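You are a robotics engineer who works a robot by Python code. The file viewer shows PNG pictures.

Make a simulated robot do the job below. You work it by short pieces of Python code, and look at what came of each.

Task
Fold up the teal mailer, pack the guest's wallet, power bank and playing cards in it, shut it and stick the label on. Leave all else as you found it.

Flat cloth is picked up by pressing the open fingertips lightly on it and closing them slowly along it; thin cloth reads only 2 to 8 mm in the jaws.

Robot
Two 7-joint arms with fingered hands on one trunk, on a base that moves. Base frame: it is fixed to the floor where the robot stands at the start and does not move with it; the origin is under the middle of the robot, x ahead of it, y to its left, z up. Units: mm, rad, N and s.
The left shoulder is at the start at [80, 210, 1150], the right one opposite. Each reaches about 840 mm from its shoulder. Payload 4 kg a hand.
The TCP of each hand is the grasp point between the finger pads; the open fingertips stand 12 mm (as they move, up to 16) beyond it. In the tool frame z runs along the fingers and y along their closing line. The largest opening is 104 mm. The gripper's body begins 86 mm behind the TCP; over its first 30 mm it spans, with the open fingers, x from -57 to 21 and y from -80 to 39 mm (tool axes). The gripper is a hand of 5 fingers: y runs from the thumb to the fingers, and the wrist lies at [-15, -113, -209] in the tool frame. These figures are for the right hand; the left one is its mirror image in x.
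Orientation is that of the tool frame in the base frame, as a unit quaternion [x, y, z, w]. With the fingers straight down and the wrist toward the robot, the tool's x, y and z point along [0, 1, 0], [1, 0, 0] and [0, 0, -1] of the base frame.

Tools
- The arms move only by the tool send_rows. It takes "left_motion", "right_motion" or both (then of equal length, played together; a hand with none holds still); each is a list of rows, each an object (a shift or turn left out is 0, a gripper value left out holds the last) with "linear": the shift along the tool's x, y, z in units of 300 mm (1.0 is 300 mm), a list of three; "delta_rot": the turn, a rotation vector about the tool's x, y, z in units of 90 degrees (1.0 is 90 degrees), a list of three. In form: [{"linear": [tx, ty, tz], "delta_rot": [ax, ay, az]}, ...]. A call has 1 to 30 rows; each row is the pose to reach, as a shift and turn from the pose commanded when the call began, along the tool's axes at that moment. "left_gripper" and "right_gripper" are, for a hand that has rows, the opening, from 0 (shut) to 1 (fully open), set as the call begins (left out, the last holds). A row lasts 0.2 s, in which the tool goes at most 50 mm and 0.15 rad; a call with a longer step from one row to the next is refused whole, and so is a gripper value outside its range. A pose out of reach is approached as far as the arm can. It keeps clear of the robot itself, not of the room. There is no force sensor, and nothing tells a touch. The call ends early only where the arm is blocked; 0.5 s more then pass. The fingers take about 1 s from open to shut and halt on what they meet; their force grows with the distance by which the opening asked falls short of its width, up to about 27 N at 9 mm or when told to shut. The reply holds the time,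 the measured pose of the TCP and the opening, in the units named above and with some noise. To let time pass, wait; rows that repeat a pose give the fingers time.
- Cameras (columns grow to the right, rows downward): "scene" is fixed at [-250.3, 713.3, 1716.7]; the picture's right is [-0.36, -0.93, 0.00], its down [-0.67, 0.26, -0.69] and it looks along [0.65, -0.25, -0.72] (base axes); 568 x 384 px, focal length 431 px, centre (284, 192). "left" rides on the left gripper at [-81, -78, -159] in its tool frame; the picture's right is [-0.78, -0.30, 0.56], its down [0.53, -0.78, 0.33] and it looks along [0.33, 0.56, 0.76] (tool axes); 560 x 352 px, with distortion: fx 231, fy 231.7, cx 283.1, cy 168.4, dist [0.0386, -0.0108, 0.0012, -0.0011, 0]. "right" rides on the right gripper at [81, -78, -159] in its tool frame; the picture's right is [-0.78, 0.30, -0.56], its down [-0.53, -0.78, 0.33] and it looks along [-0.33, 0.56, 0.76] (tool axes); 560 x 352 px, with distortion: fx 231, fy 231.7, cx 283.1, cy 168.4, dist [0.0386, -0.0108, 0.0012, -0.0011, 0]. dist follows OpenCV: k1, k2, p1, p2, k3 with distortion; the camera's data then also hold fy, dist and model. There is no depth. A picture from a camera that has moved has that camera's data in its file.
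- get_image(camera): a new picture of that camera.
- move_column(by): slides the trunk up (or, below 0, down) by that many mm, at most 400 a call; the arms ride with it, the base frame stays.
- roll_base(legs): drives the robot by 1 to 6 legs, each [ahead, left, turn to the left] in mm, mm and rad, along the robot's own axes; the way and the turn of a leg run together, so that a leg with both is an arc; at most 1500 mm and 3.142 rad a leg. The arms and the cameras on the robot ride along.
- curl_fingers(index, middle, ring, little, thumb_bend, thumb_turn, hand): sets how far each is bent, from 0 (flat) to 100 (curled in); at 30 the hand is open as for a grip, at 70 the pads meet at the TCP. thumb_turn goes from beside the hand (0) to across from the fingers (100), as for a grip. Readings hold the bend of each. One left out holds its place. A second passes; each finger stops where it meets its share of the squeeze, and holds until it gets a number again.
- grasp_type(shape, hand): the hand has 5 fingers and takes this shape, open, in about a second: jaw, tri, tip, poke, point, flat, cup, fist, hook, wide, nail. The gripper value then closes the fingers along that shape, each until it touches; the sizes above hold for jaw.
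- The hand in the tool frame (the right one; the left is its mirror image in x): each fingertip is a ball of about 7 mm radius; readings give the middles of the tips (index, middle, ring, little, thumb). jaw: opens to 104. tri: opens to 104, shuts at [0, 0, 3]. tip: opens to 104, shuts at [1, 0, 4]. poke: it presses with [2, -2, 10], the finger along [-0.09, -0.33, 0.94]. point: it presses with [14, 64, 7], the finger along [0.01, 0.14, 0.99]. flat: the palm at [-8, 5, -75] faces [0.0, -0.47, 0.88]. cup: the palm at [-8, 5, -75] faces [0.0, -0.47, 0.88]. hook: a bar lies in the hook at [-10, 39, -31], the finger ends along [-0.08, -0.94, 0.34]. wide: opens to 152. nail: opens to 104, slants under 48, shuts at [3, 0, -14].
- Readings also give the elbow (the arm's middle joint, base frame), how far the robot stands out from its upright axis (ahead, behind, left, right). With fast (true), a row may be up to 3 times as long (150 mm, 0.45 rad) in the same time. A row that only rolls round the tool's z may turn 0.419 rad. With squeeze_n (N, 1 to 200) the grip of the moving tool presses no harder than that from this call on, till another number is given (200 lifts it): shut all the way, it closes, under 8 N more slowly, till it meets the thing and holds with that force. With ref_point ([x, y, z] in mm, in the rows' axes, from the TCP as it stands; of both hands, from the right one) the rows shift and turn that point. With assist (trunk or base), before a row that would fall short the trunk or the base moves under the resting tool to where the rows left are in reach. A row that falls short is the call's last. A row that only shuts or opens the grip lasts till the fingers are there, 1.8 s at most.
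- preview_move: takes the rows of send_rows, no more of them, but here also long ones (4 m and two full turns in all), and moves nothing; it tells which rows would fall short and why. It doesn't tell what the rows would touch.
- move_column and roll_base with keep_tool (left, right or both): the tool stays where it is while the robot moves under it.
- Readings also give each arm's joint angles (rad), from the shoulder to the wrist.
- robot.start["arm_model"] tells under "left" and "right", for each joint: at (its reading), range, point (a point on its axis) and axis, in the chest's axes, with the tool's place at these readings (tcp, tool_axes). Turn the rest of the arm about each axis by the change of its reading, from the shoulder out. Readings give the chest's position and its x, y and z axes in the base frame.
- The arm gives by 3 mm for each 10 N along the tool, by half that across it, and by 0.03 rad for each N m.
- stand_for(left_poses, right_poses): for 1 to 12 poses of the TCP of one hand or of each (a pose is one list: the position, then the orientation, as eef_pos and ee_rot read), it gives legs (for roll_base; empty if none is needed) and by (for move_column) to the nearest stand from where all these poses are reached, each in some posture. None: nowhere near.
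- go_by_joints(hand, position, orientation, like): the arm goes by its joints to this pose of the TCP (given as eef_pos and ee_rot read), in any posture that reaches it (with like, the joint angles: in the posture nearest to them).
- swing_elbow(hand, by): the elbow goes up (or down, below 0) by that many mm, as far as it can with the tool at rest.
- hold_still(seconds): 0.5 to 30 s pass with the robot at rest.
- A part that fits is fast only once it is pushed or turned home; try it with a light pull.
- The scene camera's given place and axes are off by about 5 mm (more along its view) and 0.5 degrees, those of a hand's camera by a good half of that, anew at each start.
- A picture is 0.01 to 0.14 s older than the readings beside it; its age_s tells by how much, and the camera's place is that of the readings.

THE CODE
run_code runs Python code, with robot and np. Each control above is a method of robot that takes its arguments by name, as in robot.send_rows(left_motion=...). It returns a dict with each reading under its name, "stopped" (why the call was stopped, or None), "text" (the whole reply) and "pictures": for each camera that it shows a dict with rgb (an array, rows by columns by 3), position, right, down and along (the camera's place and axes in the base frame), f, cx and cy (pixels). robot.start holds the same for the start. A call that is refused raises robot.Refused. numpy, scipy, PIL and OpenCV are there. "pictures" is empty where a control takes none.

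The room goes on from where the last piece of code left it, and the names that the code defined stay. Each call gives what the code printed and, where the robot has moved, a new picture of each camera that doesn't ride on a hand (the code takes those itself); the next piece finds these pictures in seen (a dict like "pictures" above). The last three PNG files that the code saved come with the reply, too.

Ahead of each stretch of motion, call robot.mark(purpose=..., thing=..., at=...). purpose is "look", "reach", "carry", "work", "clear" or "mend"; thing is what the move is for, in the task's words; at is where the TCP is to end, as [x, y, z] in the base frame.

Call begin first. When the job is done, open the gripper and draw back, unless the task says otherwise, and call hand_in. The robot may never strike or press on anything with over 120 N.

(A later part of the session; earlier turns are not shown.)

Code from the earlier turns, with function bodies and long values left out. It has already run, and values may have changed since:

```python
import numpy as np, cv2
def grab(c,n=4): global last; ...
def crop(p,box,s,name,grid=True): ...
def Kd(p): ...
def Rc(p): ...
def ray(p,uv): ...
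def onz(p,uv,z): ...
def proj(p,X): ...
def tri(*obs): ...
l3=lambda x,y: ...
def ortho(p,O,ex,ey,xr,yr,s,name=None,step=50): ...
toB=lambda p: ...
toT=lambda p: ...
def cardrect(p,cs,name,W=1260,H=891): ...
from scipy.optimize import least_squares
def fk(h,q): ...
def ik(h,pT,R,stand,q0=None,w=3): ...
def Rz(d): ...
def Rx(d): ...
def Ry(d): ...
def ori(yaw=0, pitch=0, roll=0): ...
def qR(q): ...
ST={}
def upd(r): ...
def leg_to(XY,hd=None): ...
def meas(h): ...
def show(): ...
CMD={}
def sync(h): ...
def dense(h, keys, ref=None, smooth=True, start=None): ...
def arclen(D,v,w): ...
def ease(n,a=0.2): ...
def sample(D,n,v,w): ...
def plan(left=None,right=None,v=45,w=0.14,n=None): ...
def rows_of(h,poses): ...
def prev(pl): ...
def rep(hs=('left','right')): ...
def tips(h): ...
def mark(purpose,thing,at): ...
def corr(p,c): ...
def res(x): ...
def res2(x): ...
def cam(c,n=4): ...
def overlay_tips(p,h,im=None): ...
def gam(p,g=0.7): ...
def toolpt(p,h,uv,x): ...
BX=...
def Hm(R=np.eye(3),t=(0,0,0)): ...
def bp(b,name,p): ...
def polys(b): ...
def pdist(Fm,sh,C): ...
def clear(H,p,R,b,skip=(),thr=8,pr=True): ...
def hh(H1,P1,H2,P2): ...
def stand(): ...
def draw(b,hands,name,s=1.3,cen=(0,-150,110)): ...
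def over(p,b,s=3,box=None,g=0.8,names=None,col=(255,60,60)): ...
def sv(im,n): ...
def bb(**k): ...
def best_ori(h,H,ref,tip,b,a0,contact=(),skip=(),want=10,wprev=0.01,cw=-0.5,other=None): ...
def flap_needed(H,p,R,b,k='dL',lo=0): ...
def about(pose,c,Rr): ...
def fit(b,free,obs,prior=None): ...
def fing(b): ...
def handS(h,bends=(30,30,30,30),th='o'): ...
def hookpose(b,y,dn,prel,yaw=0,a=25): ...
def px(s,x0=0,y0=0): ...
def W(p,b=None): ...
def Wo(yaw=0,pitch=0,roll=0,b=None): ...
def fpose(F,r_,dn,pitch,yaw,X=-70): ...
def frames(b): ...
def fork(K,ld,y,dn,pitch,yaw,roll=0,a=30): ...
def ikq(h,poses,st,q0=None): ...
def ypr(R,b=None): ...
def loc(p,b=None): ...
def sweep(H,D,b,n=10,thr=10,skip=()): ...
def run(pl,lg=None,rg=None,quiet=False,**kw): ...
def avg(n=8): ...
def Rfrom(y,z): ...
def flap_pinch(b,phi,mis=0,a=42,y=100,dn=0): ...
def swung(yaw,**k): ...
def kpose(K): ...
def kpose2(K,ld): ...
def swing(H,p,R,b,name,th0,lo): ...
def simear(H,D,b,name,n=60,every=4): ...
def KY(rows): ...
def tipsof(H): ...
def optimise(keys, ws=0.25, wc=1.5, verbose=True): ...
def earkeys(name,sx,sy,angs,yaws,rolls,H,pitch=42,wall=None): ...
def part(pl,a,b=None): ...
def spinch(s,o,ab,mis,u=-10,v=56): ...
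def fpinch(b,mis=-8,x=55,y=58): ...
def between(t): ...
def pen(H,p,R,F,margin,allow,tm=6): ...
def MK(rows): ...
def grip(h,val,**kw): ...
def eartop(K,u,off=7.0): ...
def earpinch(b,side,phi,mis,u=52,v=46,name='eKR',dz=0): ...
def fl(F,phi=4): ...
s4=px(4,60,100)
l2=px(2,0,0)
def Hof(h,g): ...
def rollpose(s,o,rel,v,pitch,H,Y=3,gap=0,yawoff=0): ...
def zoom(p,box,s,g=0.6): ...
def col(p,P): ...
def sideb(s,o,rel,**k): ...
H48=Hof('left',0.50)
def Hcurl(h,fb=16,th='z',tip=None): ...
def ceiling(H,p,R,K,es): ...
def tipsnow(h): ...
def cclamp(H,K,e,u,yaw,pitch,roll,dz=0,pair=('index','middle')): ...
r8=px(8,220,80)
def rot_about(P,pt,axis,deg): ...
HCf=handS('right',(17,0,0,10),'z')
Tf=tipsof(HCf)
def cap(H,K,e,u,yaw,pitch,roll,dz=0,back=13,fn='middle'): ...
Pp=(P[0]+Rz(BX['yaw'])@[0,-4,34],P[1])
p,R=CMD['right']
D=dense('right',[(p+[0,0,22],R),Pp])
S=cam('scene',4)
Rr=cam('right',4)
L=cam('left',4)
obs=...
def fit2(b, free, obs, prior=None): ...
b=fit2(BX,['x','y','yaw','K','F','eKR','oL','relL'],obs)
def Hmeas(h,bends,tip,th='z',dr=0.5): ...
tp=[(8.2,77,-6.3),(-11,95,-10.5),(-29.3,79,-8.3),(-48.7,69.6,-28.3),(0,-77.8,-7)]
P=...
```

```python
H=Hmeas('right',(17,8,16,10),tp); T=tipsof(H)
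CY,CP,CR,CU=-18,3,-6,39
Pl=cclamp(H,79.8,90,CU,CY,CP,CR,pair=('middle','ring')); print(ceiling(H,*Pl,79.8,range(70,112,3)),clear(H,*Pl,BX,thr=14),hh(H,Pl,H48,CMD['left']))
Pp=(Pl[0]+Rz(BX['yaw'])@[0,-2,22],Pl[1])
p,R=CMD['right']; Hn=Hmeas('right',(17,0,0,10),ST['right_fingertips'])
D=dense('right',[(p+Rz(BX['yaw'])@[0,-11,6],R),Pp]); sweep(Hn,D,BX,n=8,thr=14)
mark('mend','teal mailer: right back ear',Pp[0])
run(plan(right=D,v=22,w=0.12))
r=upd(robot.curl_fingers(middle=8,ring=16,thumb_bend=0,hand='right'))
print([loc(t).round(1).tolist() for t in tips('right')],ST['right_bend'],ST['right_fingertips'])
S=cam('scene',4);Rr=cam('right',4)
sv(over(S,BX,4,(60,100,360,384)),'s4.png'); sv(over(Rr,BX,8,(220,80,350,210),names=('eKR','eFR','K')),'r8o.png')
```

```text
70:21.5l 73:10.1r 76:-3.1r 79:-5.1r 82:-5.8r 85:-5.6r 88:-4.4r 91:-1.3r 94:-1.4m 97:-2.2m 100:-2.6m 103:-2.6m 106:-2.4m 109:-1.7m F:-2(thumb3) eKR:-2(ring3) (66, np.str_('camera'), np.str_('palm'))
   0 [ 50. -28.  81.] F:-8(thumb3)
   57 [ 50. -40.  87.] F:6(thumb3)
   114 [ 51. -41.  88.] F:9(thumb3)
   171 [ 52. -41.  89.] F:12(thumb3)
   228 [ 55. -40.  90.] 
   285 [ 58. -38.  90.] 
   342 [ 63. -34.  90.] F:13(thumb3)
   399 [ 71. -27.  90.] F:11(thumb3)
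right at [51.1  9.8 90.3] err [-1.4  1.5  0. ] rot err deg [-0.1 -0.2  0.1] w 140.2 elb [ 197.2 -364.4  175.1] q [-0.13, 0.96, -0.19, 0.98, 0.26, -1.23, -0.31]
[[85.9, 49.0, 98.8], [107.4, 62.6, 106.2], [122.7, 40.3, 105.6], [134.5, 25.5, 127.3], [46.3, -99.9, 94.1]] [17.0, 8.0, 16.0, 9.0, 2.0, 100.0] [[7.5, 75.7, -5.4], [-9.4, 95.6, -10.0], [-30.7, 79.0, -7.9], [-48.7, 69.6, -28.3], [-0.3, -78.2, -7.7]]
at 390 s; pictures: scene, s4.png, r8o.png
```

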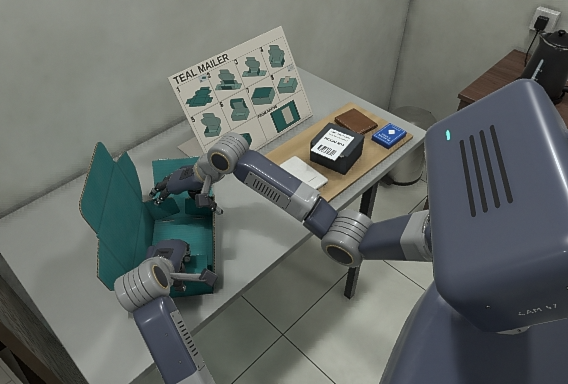

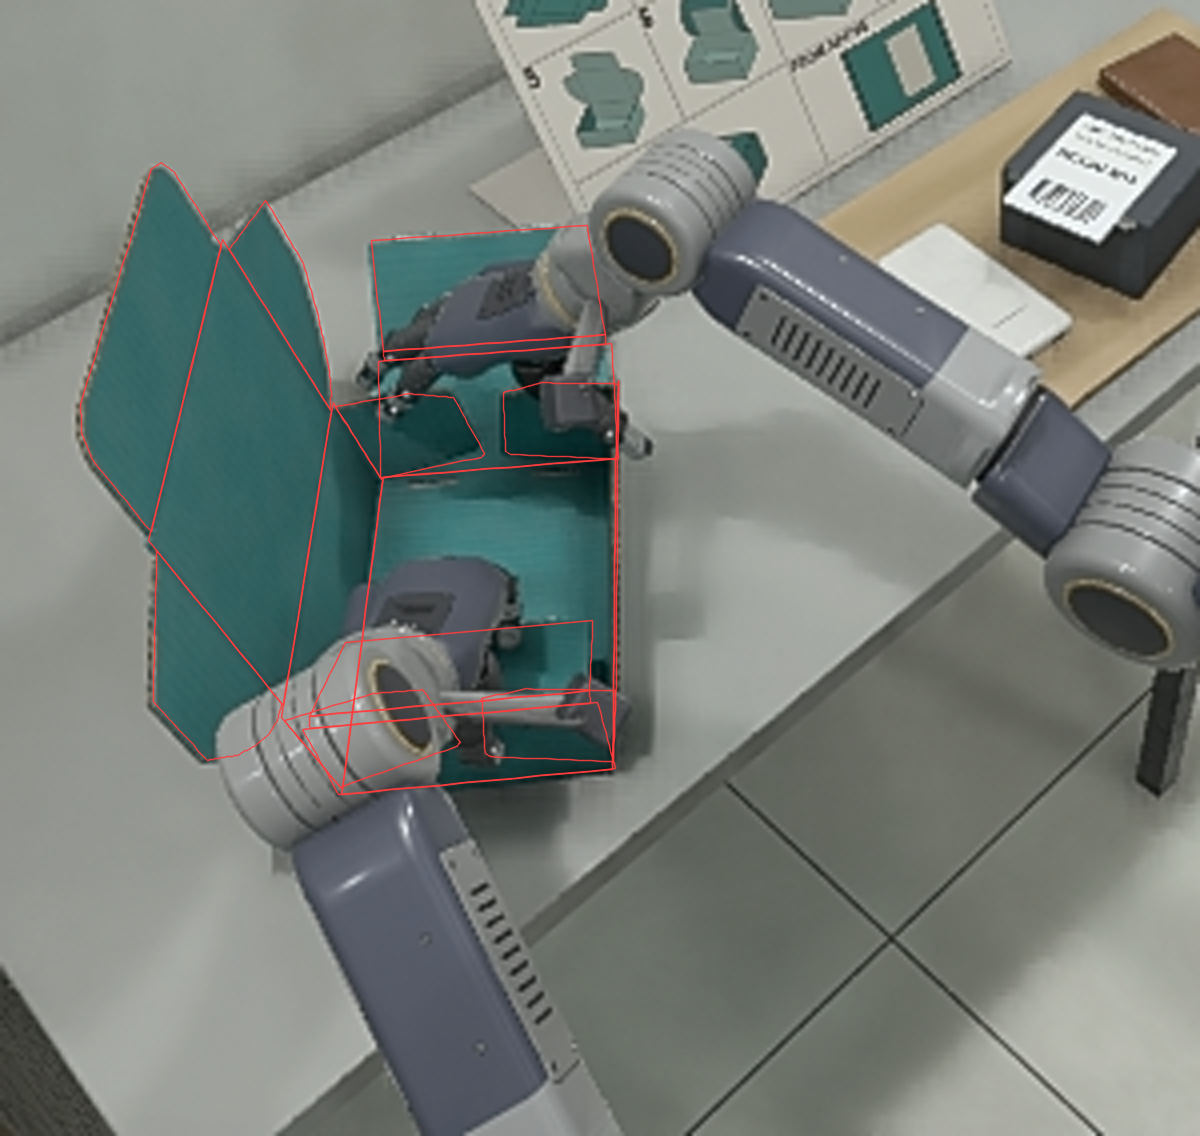

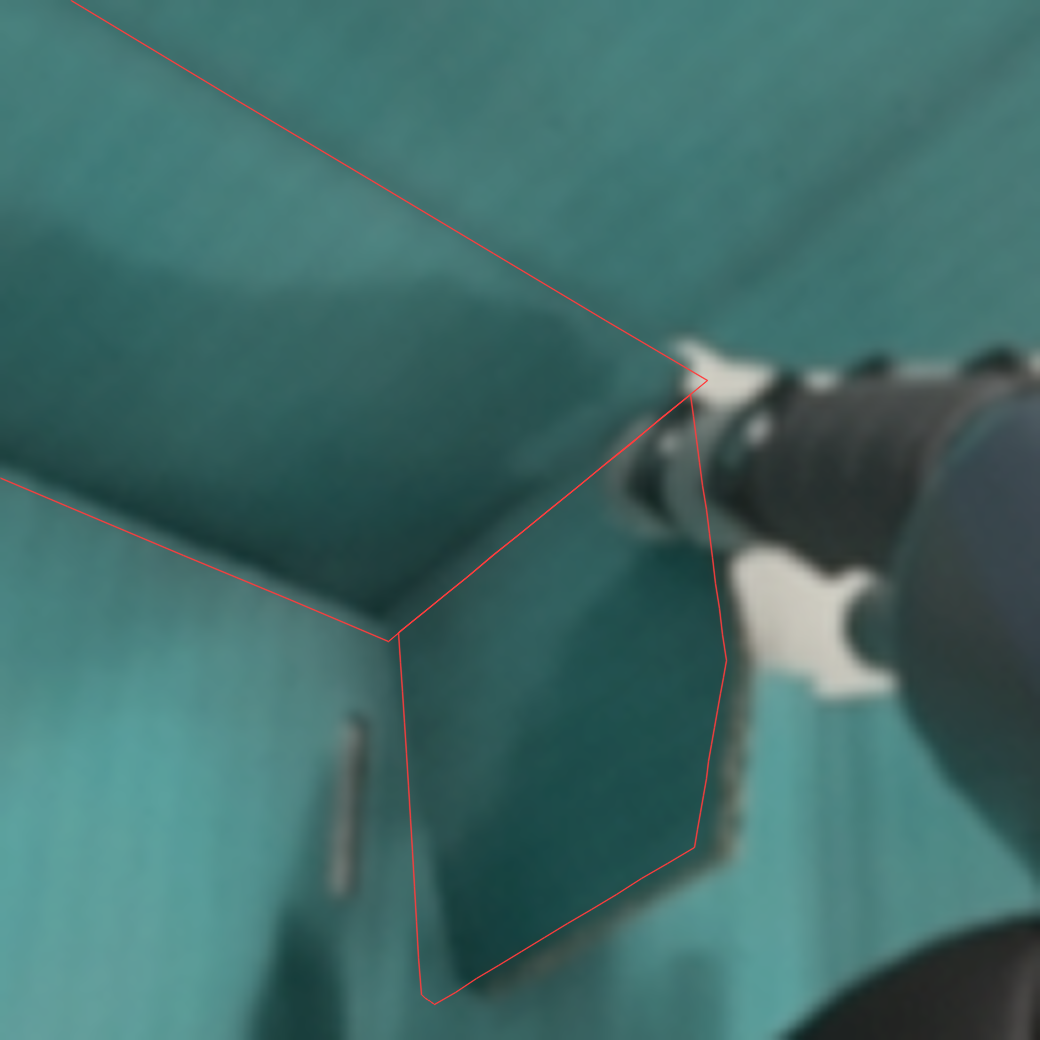

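```python
obs=[(S,'iR',(-70.5,77),s4(369,242)),(S,'dR',(70,117),s4(265,203)),(S,'dL',(-70,117),s4(149,704)),(Rr,'floor',(114,75.6),r8(385,620)),(Rr,'eKR',(72,61),r8(730,860)),(Rr,'eKR',(70.5,4.5),r8(475,998)),(Rr,'eKR',(48,72),r8(747,665)),(Rr,'K',(114,78),r8(690,370))]
b=fit2(BX,['x','y','K','eKR'],obs); BX.update(b)
tp=[(8,76.5,-6),(-10.2,95.3,-10.2),(-30,79,-8.1),(-48.7,69.6,-28.3),(0,-78,-7.4)]
H=Hmeas('right',(17,8,16,10),tp); T=tipsof(H)
CY,CP,CR,CU=-20,3,-5,40; E0=BX['eKR']; K0=BX['K']
Pl=cclamp(H,K0,E0,CU,CY,CP,CR,dz=-3.5,pair=('middle','ring'))
print(ceiling(H,*Pl,K0,range(70,106,3)),clear(H,*Pl,BX,thr=14),[loc(Pl[0]+Pl[1]@T[k][:3]).round(0).tolist() for k in('index','middle','ring','thumb')])
mark('mend','teal mailer: right back ear',Pl[0])
run(plan(right=dense('right',[(Pl[0]+[0,0,12],Pl[1]),Pl]),v=9))
print([loc(t).round(1).tolist() for t in tips('right')],ST['right_bend'],ST['right_fingertips'])
Rr=cam('right',2);L=cam('left',2);S=cam('scene',2)
sv(over(S,BX,4,(60,100,360,384)),'s4.png'); sv(over(Rr,BX,8,(220,80,350,210),names=('eKR','eFR','K')),'r8o.png'); sv(over(L,BX,8,(170,40,320,170),names=('eKR','eFR','K','F')),'l8.png')
```

```text
{'x': -16.2, 'y': -28.5, 'K': 80.3, 'eKR': 80.9} rms 0.47
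70:-6.4r 73:-8.0r 76:-8.5r 79:-8.0r 82:-6.2r 85:-5.6m 88:-6.1m 91:-6.2m 94:-6.0m 97:-5.5m 100:-4.5m 103:-3.1m F:-4(thumb3) eKR:-3(ring3) [[92.0, 49.0, 74.0], [115.0, 61.0, 81.0], [128.0, 39.0, 80.0], [47.0, -99.0, 68.0]]
right at [50.3 13.8 66.9] err [-0.   1.1  1.7] rot err deg [ 0.6 -0.1  0.1] w 139.1 elb [ 197.  -367.4  167.5] q [-0.13, 0.94, -0.18, 0.93, 0.25, -1.15, -0.28]
[[92.6, 49.3, 76.2], [114.9, 62.2, 83.7], [129.9, 40.9, 83.5], [140.7, 23.9, 103.8], [55.7, -98.8, 70.7]] [17.0, 8.0, 15.0, 9.0, 4.0, 100.0] [[7.5, 75.7, -5.4], [-9.6, 95.8, -10.1], [-30.9, 80.8, -8.8], [-48.7, 69.6, -28.3], [-7.7, -76.2, -7.8]]
at 391 s; pictures: scene, s4.png, r8o.png, l8.png
```

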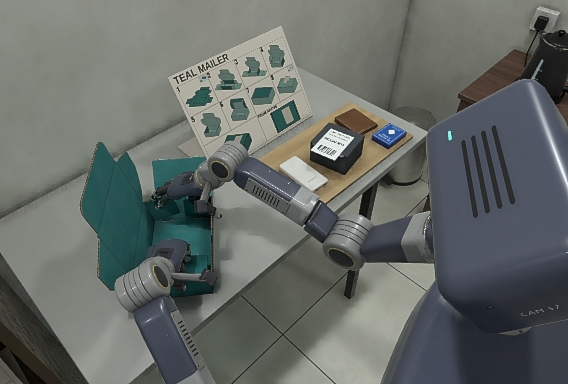

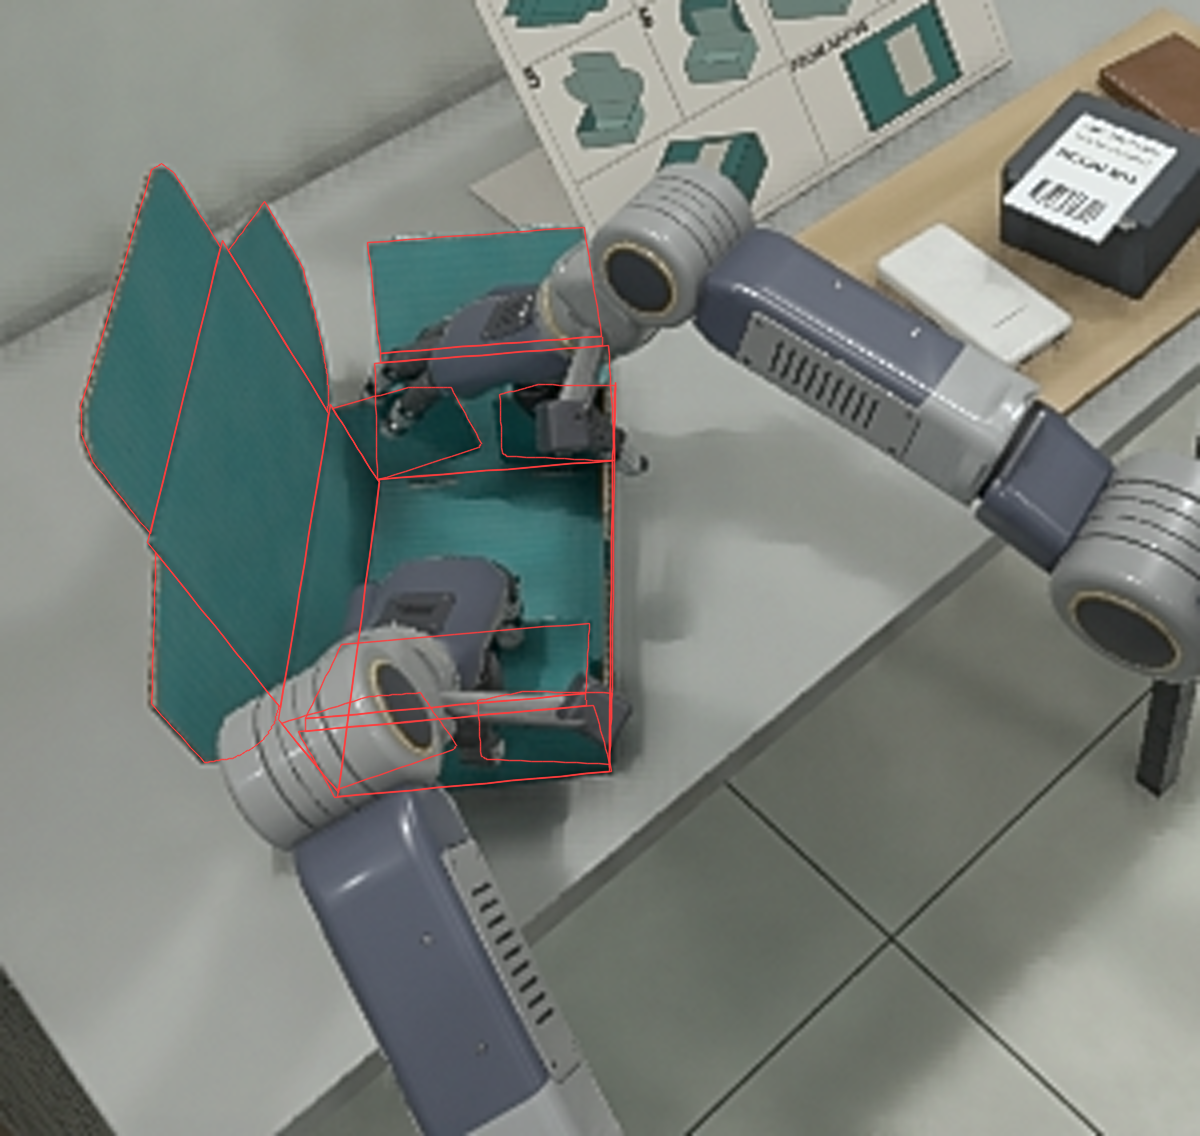

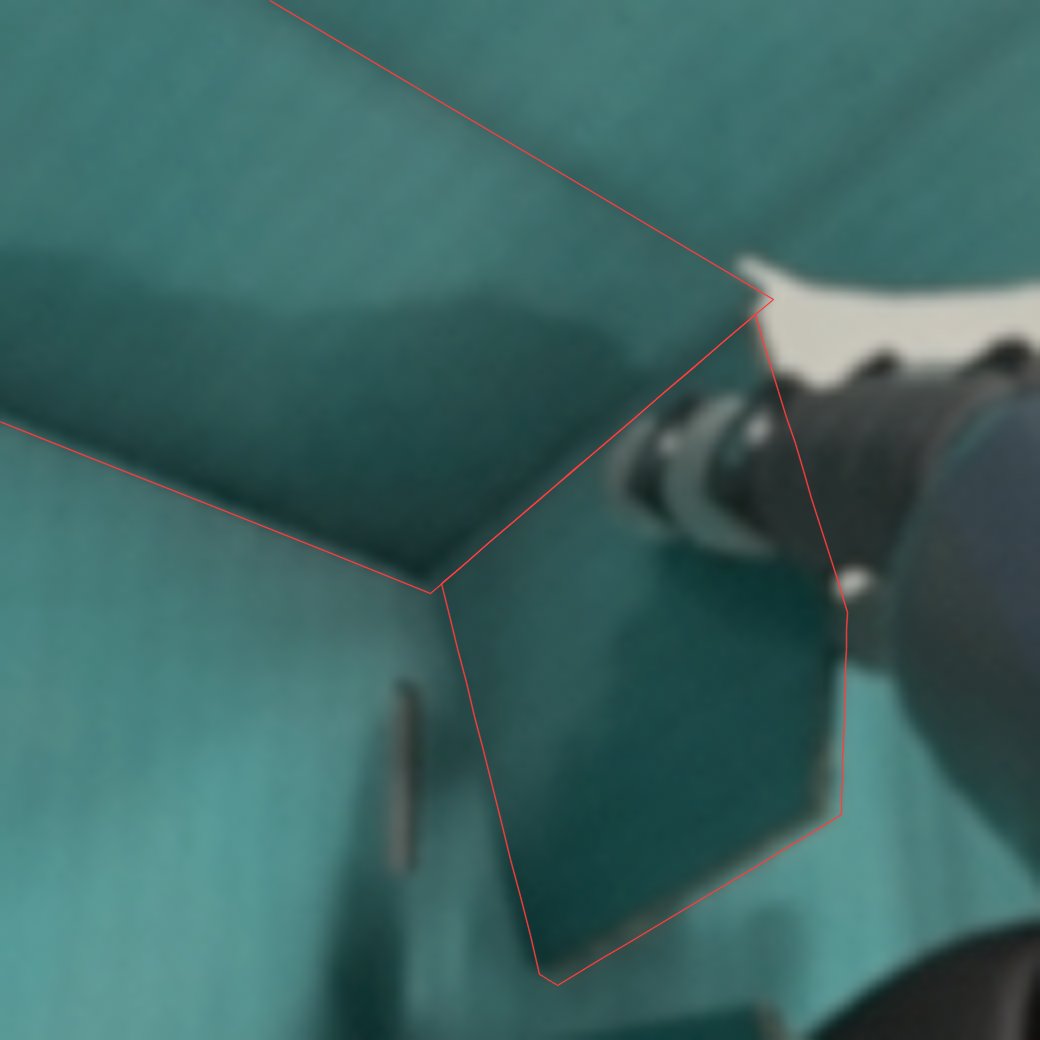

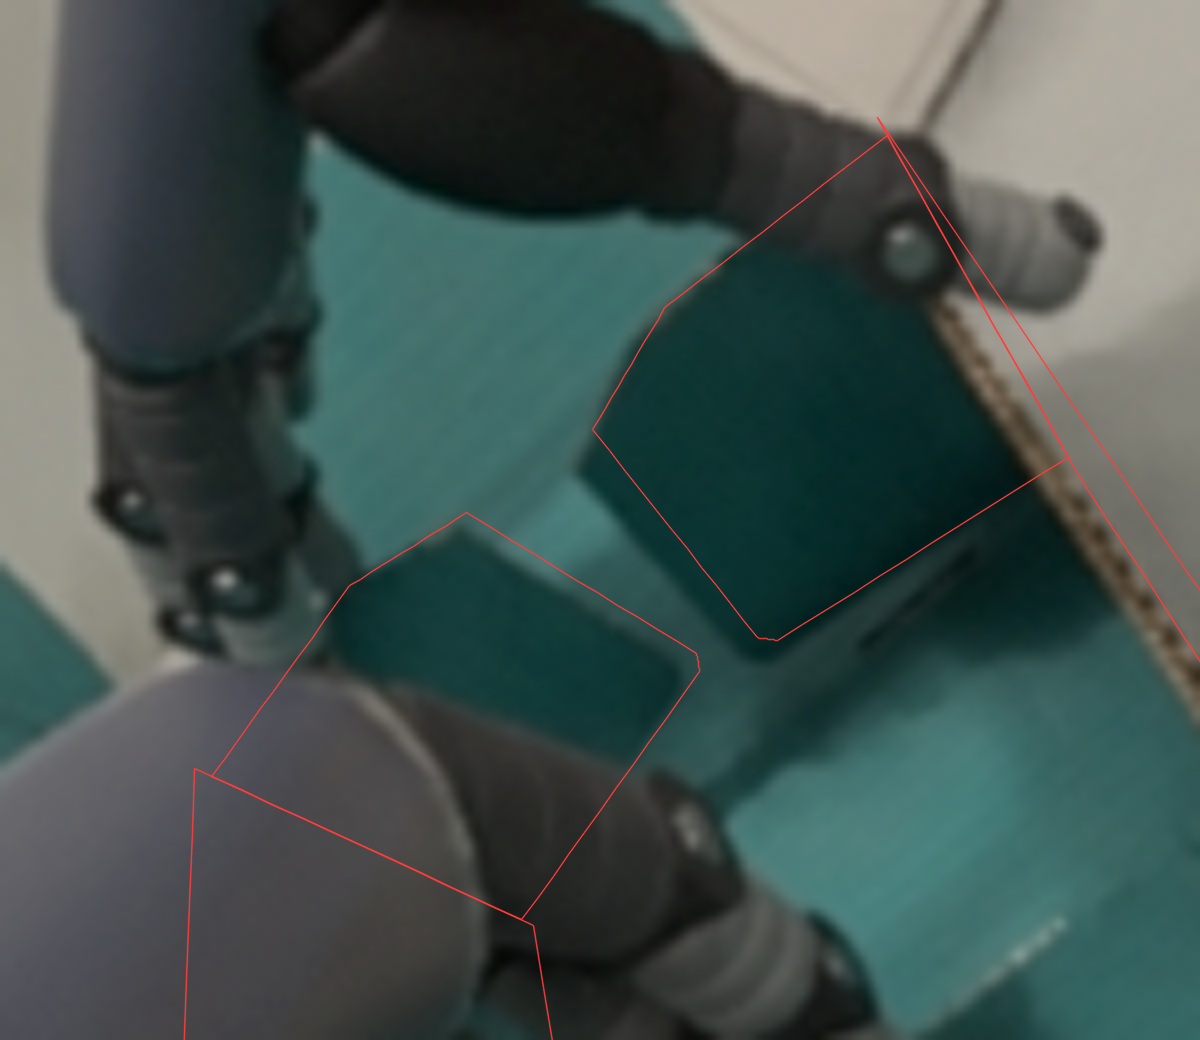

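```python
path=[cclamp(H,K,e,CU,CY,CP,CR,dz=dz,pair=('middle','ring')) for K,e,dz in((83.5,82.5,-4.2),(87,84.5,-4.5),(90.5,86,-4.5))]
print([loc(P[0]).round(1).tolist() for P in [CMD['right']]+path])
mark('mend','teal mailer: back wall',path[-1][0])
run(plan(right=dense('right',path),v=6))
print([loc(t).round(1).tolist() for t in tips('right')],ST['right_bend'],ST['right_fingertips'])
b=bb(K=90,eKR=87)
Rr=cam('right',2);S=cam('scene',2)
sv(over(S,b,4,(60,100,360,384)),'s4.png'); sv(over(Rr,b,2),'r2.png')
```

```text
[[74.0, -25.1, 65.2], [72.9, -29.6, 62.8], [71.5, -34.4, 60.5], [70.5, -38.9, 58.2]]
right at [58.   2.8 61.4] err [-0.7  1.7  3.2] rot err deg [1.1 0.3 0. ] w 139.4 elb [ 200.8 -379.   152.7] q [-0.12, 0.88, -0.18, 1.01, 0.25, -1.16, -0.29]
[[89.2, 36.2, 71.5], [111.8, 49.0, 78.5], [124.7, 26.4, 78.0], [137.2, 10.4, 99.0], [55.2, -113.8, 65.5]] [17.0, 7.0, 16.0, 9.0, 0.0, 100.0] [[7.5, 75.7, -5.4], [-9.9, 95.8, -9.4], [-29.6, 78.9, -8.3], [-48.7, 69.6, -28.3], [-11.4, -77.0, -8.6]]
at 393 s; pictures: scene, s4.png, r2.png
```

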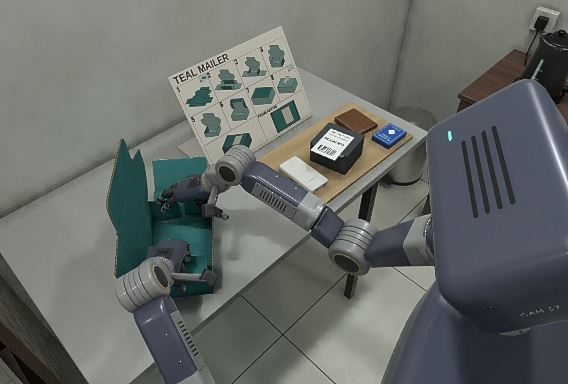

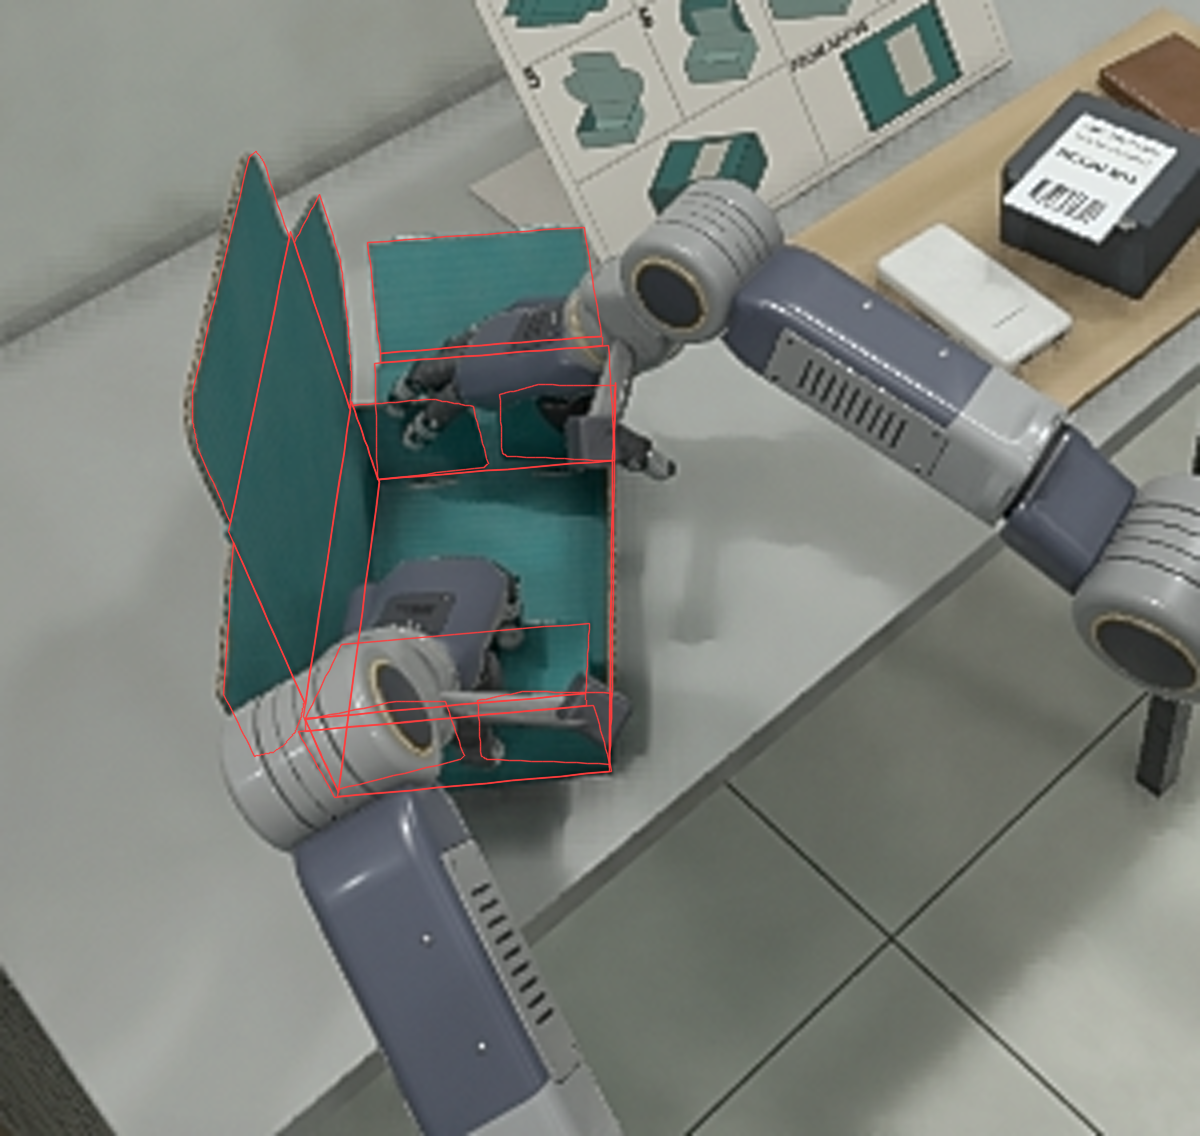

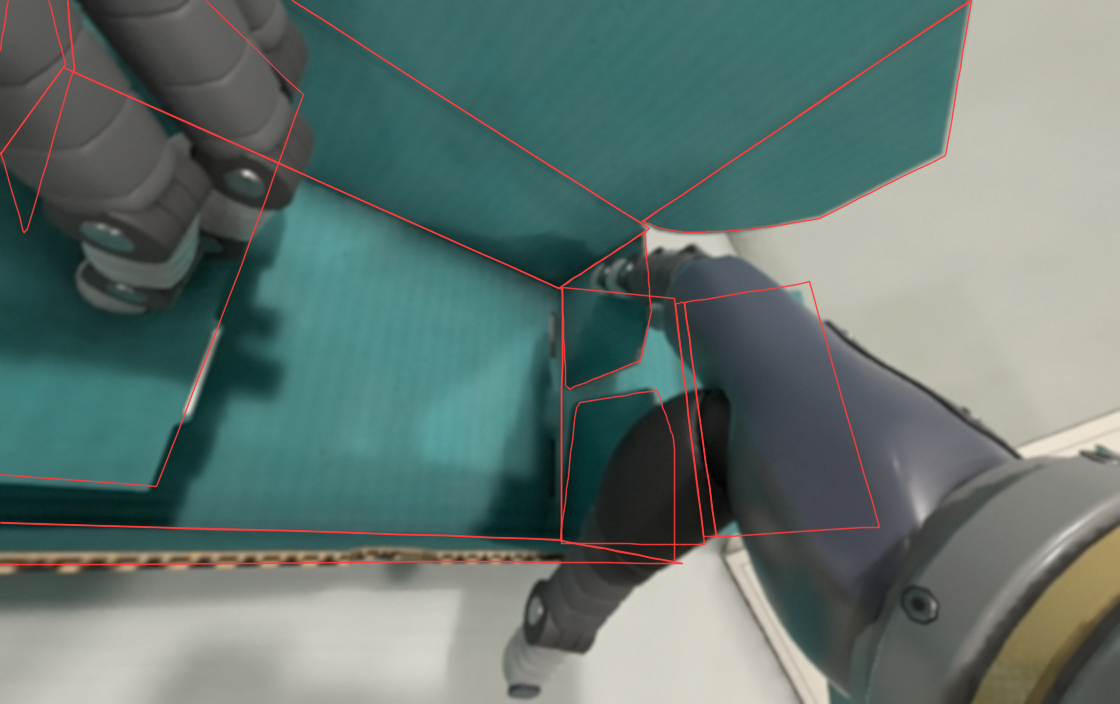

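```python
BX.update(K=90,eKR=87)
mark('mend','teal mailer: front wall',CMD['right'][0])
r=upd(robot.curl_fingers(thumb_bend=35,hand='right')); rep(['right'])
print([loc(t).round(1).tolist() for t in tips('right')],ST['right_bend'],ST['right_fingertips'])
b=bb(F=89)
Rr=cam('right',2);S=cam('scene',2);L=cam('left',2)
sv(over(S,b,4,(60,100,360,384)),'s4.png'); sv(over(Rr,b,2),'r2.png'); sv(over(L,b,2),'l2.png')
```

```text
right at [58.1  3.2 59.7] err [-0.6  2.   1.5] rot err deg [0.5 0.2 0.1] w 117.8 elb [ 200.8 -379.   152.7] q [-0.12, 0.88, -0.18, 1.0, 0.25, -1.17, -0.29]
[[89.4, 36.4, 69.1], [113.1, 50.6, 78.3], [125.1, 28.3, 78.1], [137.6, 11.0, 96.5], [61.1, -90.8, 54.9]] [17.0, 6.0, 15.0, 9.0, 33.0, 100.0] [[7.5, 75.7, -5.4], [-10.7, 97.5, -11.7], [-29.5, 80.6, -10.8], [-48.7, 69.6, -28.3], [-7.9, -54.3, 2.2]]
at 394 s; pictures: scene, s4.png, r2.png, l2.png
```

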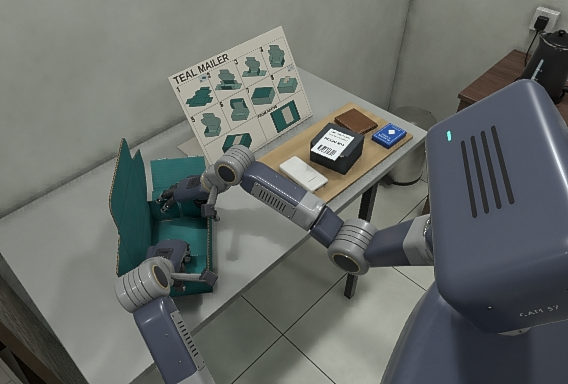

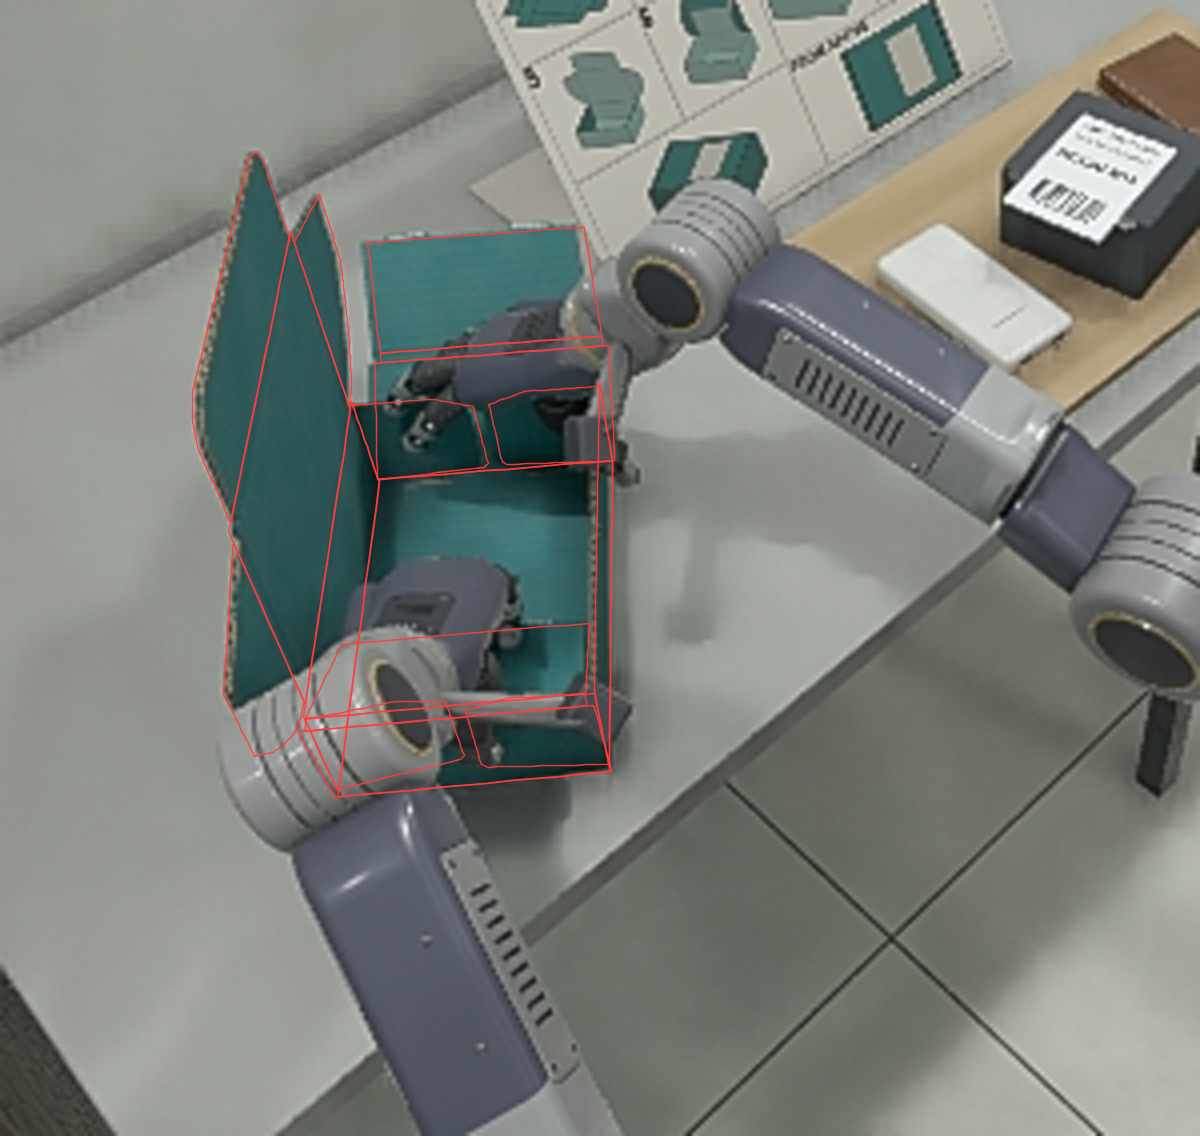

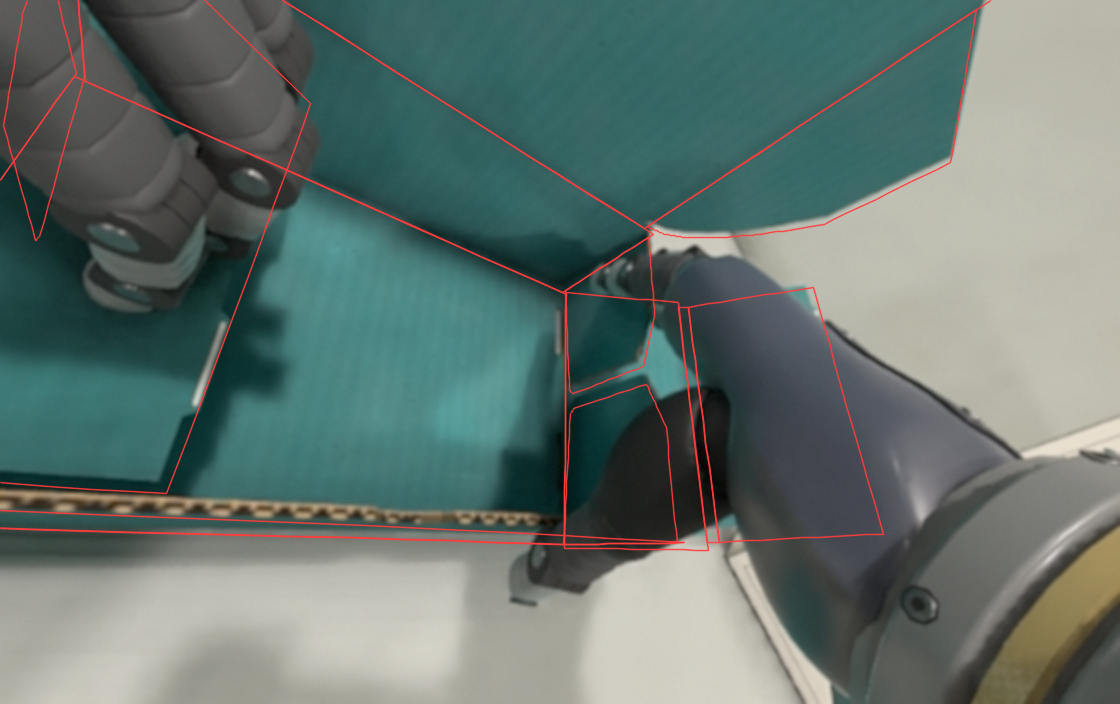

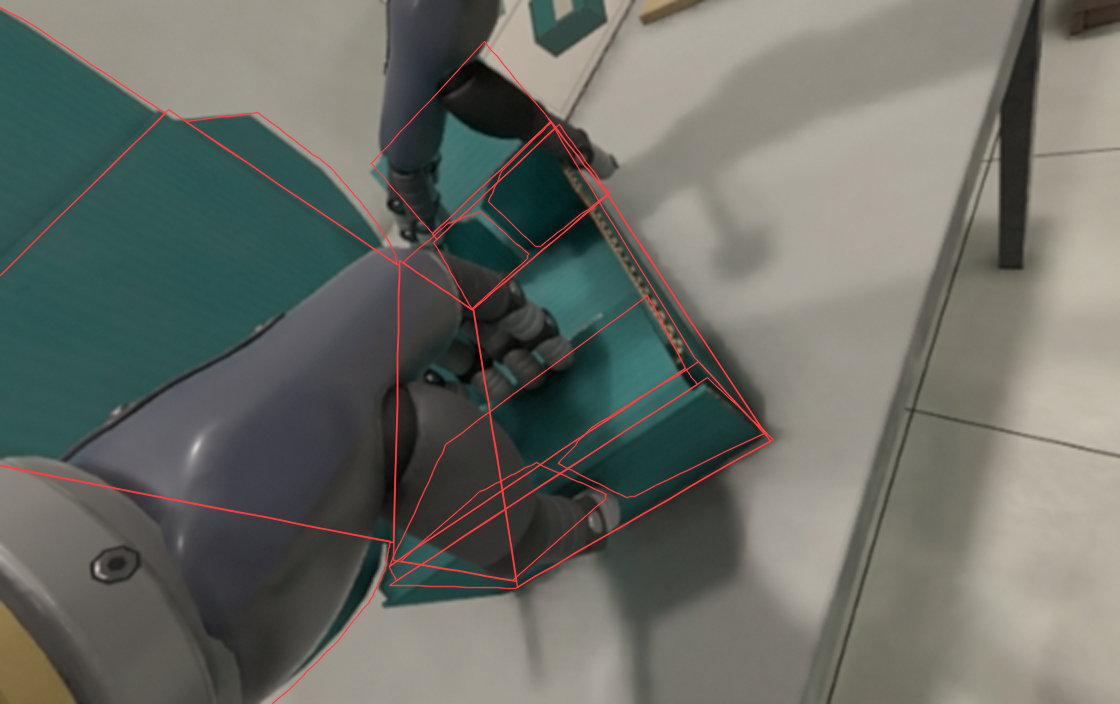

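```python
BX.update(x=-17.0,y=-27.0,yaw=51.0,F=91,K=90.8)
print(loc(CMD['left'][0]),ypr(CMD['left'][1],BX))
PB=KY([(-101.5,-19,61,-91,7,0),(-104.8,-18,44,-90,2,0)])
mark('work','teal mailer: left inner wall',PB[-1][0])
run(plan(left=dense('left',PB),v=7,w=0.06),lg=0.30)
print([loc(t).round(1).tolist() for t in tips('left')],ST['left_bend']); rep(['right'])
b=sideb('L',90,152)
Rr=cam('right',2);S=cam('scene',2);L=cam('left',2)
sv(over(S,b,4,(60,100,360,384)),'s4.png'); sv(over(Rr,b,2),'r2.png'); sv(over(L,b,2),'l2.png')
```

```text
[-103.   -20.6   68.9] [-94.1  10.    0. ]
left at [ -65.3 -117.8   59.3] err [ 3.7  2.  15.3] rot err deg [ 2.2 -1.3 -0.4] w 45.2 elb [-228.9 -451.4   96.8] q [0.17, 0.59, -0.4, 1.53, 0.52, -1.39, -0.37]
[[-71.3, -27.3, 57.3], [-68.6, -10.2, 58.7], [-74.3, 7.6, 60.7], [-74.2, 23.5, 73.3], [-129.5, -18.8, 53.4]] [52.0, 52.0, 55.0, 56.0, 54.0, 100.0]
right at [58.7  0.9 57.6] err [-0.  -0.2 -0.6] rot err deg [ 0.1 -0.   0.1] w 116.7 elb [ 201.7 -378.4  152.2] q [-0.12, 0.89, -0.18, 0.99, 0.25, -1.17, -0.29]
at 396 s; pictures: scene, s4.png, r2.png, l2.png
```

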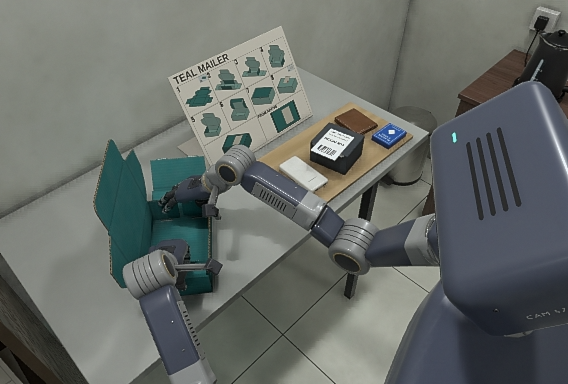

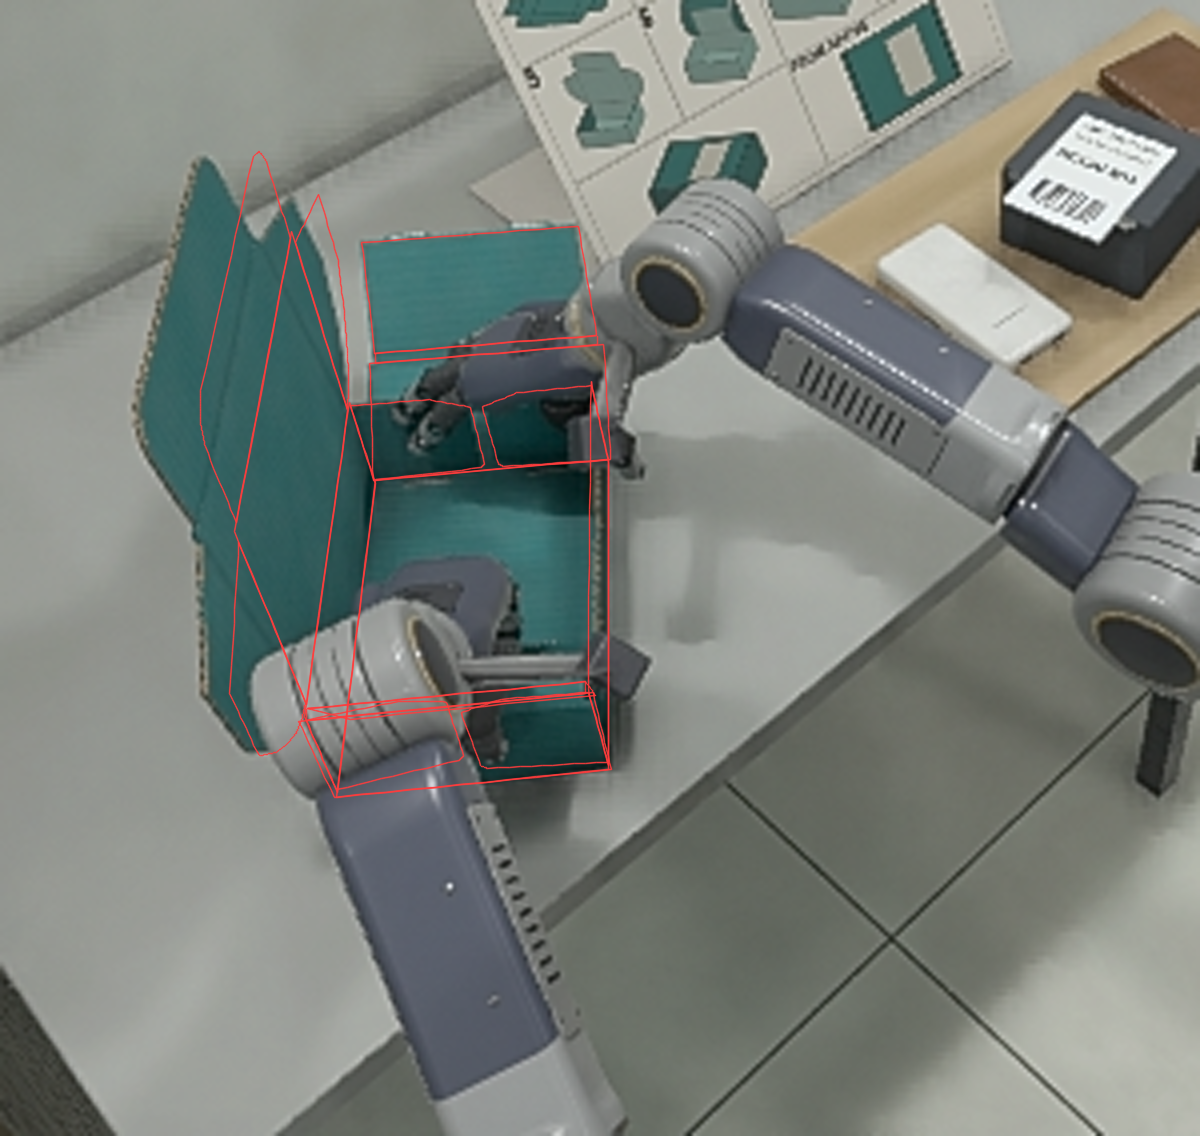

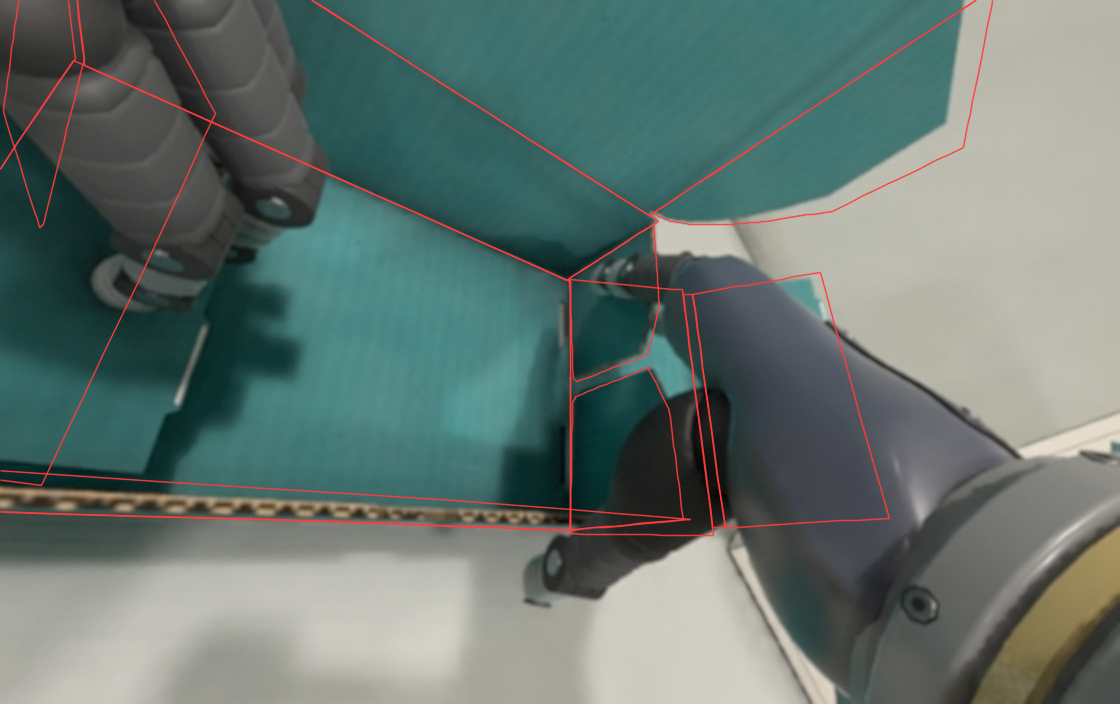

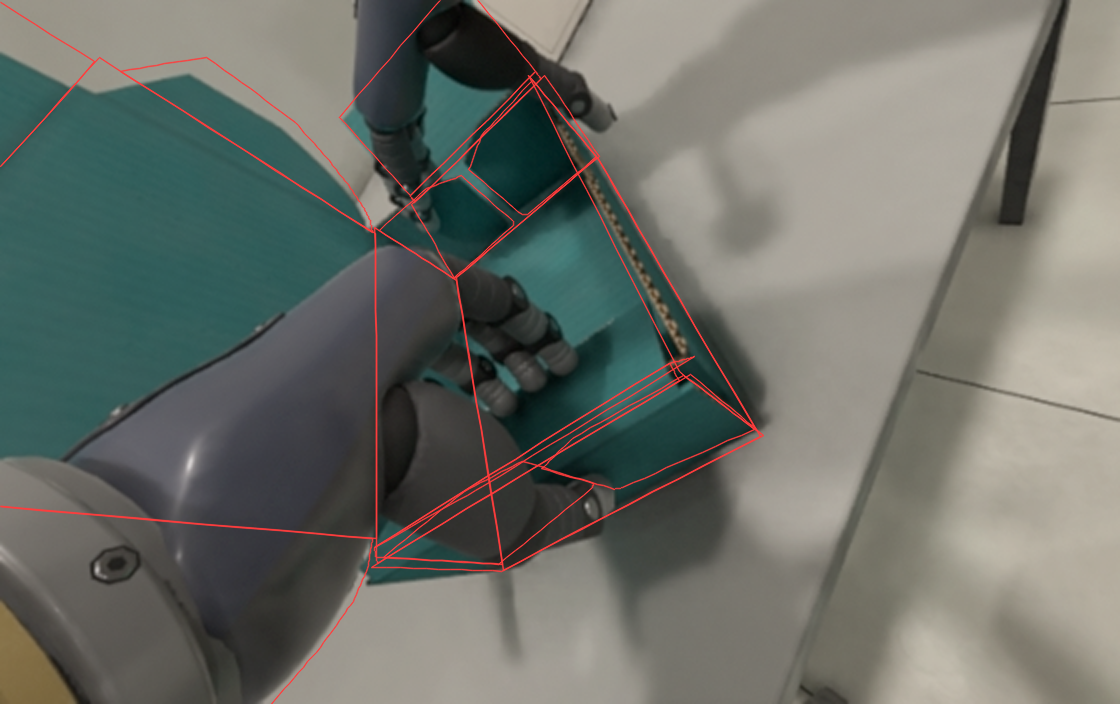

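```python
L=cam('left',4); sv(zoom(L,(150,230,290,320),8),'l8.png')
P=KY([(-101,-18,66,-90,6,0)])[0]
mark('mend','teal mailer: left inner wall',P[0])
run(plan(left=dense('left',[P]),v=10),lg=0.44)
r=upd(robot.curl_fingers(thumb_bend=29,hand='right'))
d=Rz(BX['yaw'])@[0,4.2,1.5]; P=(CMD['right'][0]+d,CMD['right'][1])
mark('mend','teal mailer: back wall',P[0])
run(plan(right=dense('right',[P]),v=4))
print([loc(t).round(1).tolist() for t in tips('right')],ST['right_bend'])
print([loc(t).round(1).tolist() for t in tips('left')],ST['left_bend'])
b=sideb('L',88,124,K=87.5,F=87.5)
Rr=cam('right',2);S=cam('scene',2);L=cam('left',2)
sv(over(S,b,4,(60,100,360,384)),'s4.png'); sv(over(Rr,b,2),'r2.png')
```

```text
left at [ -65.9 -115.9   67.2] err [0.7 0.9 1.2] rot err deg [ 0.1 -0.3 -0.2] w 45.7 elb [-231.8 -455.1   95.9] q [0.18, 0.58, -0.38, 1.56, 0.53, -1.39, -0.37]
right at [53.9  3.2 59.1] err [-1.5 -0.6 -0.6] rot err deg [-0.1 -0.  -0. ] w 122.1 elb [ 194.9 -376.5  157.1] q [-0.12, 0.9, -0.18, 0.98, 0.25, -1.18, -0.28]
[[86.8, 37.3, 67.6], [109.5, 50.8, 74.0], [121.7, 26.3, 73.7], [134.8, 11.6, 95.0], [54.9, -95.2, 57.4]] [17.0, 8.0, 17.0, 9.0, 34.0, 100.0]
[[-70.3, -24.2, 65.5], [-70.4, -7.0, 66.1], [-70.6, 8.9, 69.8], [-68.7, 25.0, 82.2], [-131.4, -18.5, 60.5]] [52.0, 52.0, 53.0, 52.0, 52.0, 100.0]
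at 400 s; pictures: scene, l8.png, s4.png, r2.png
```

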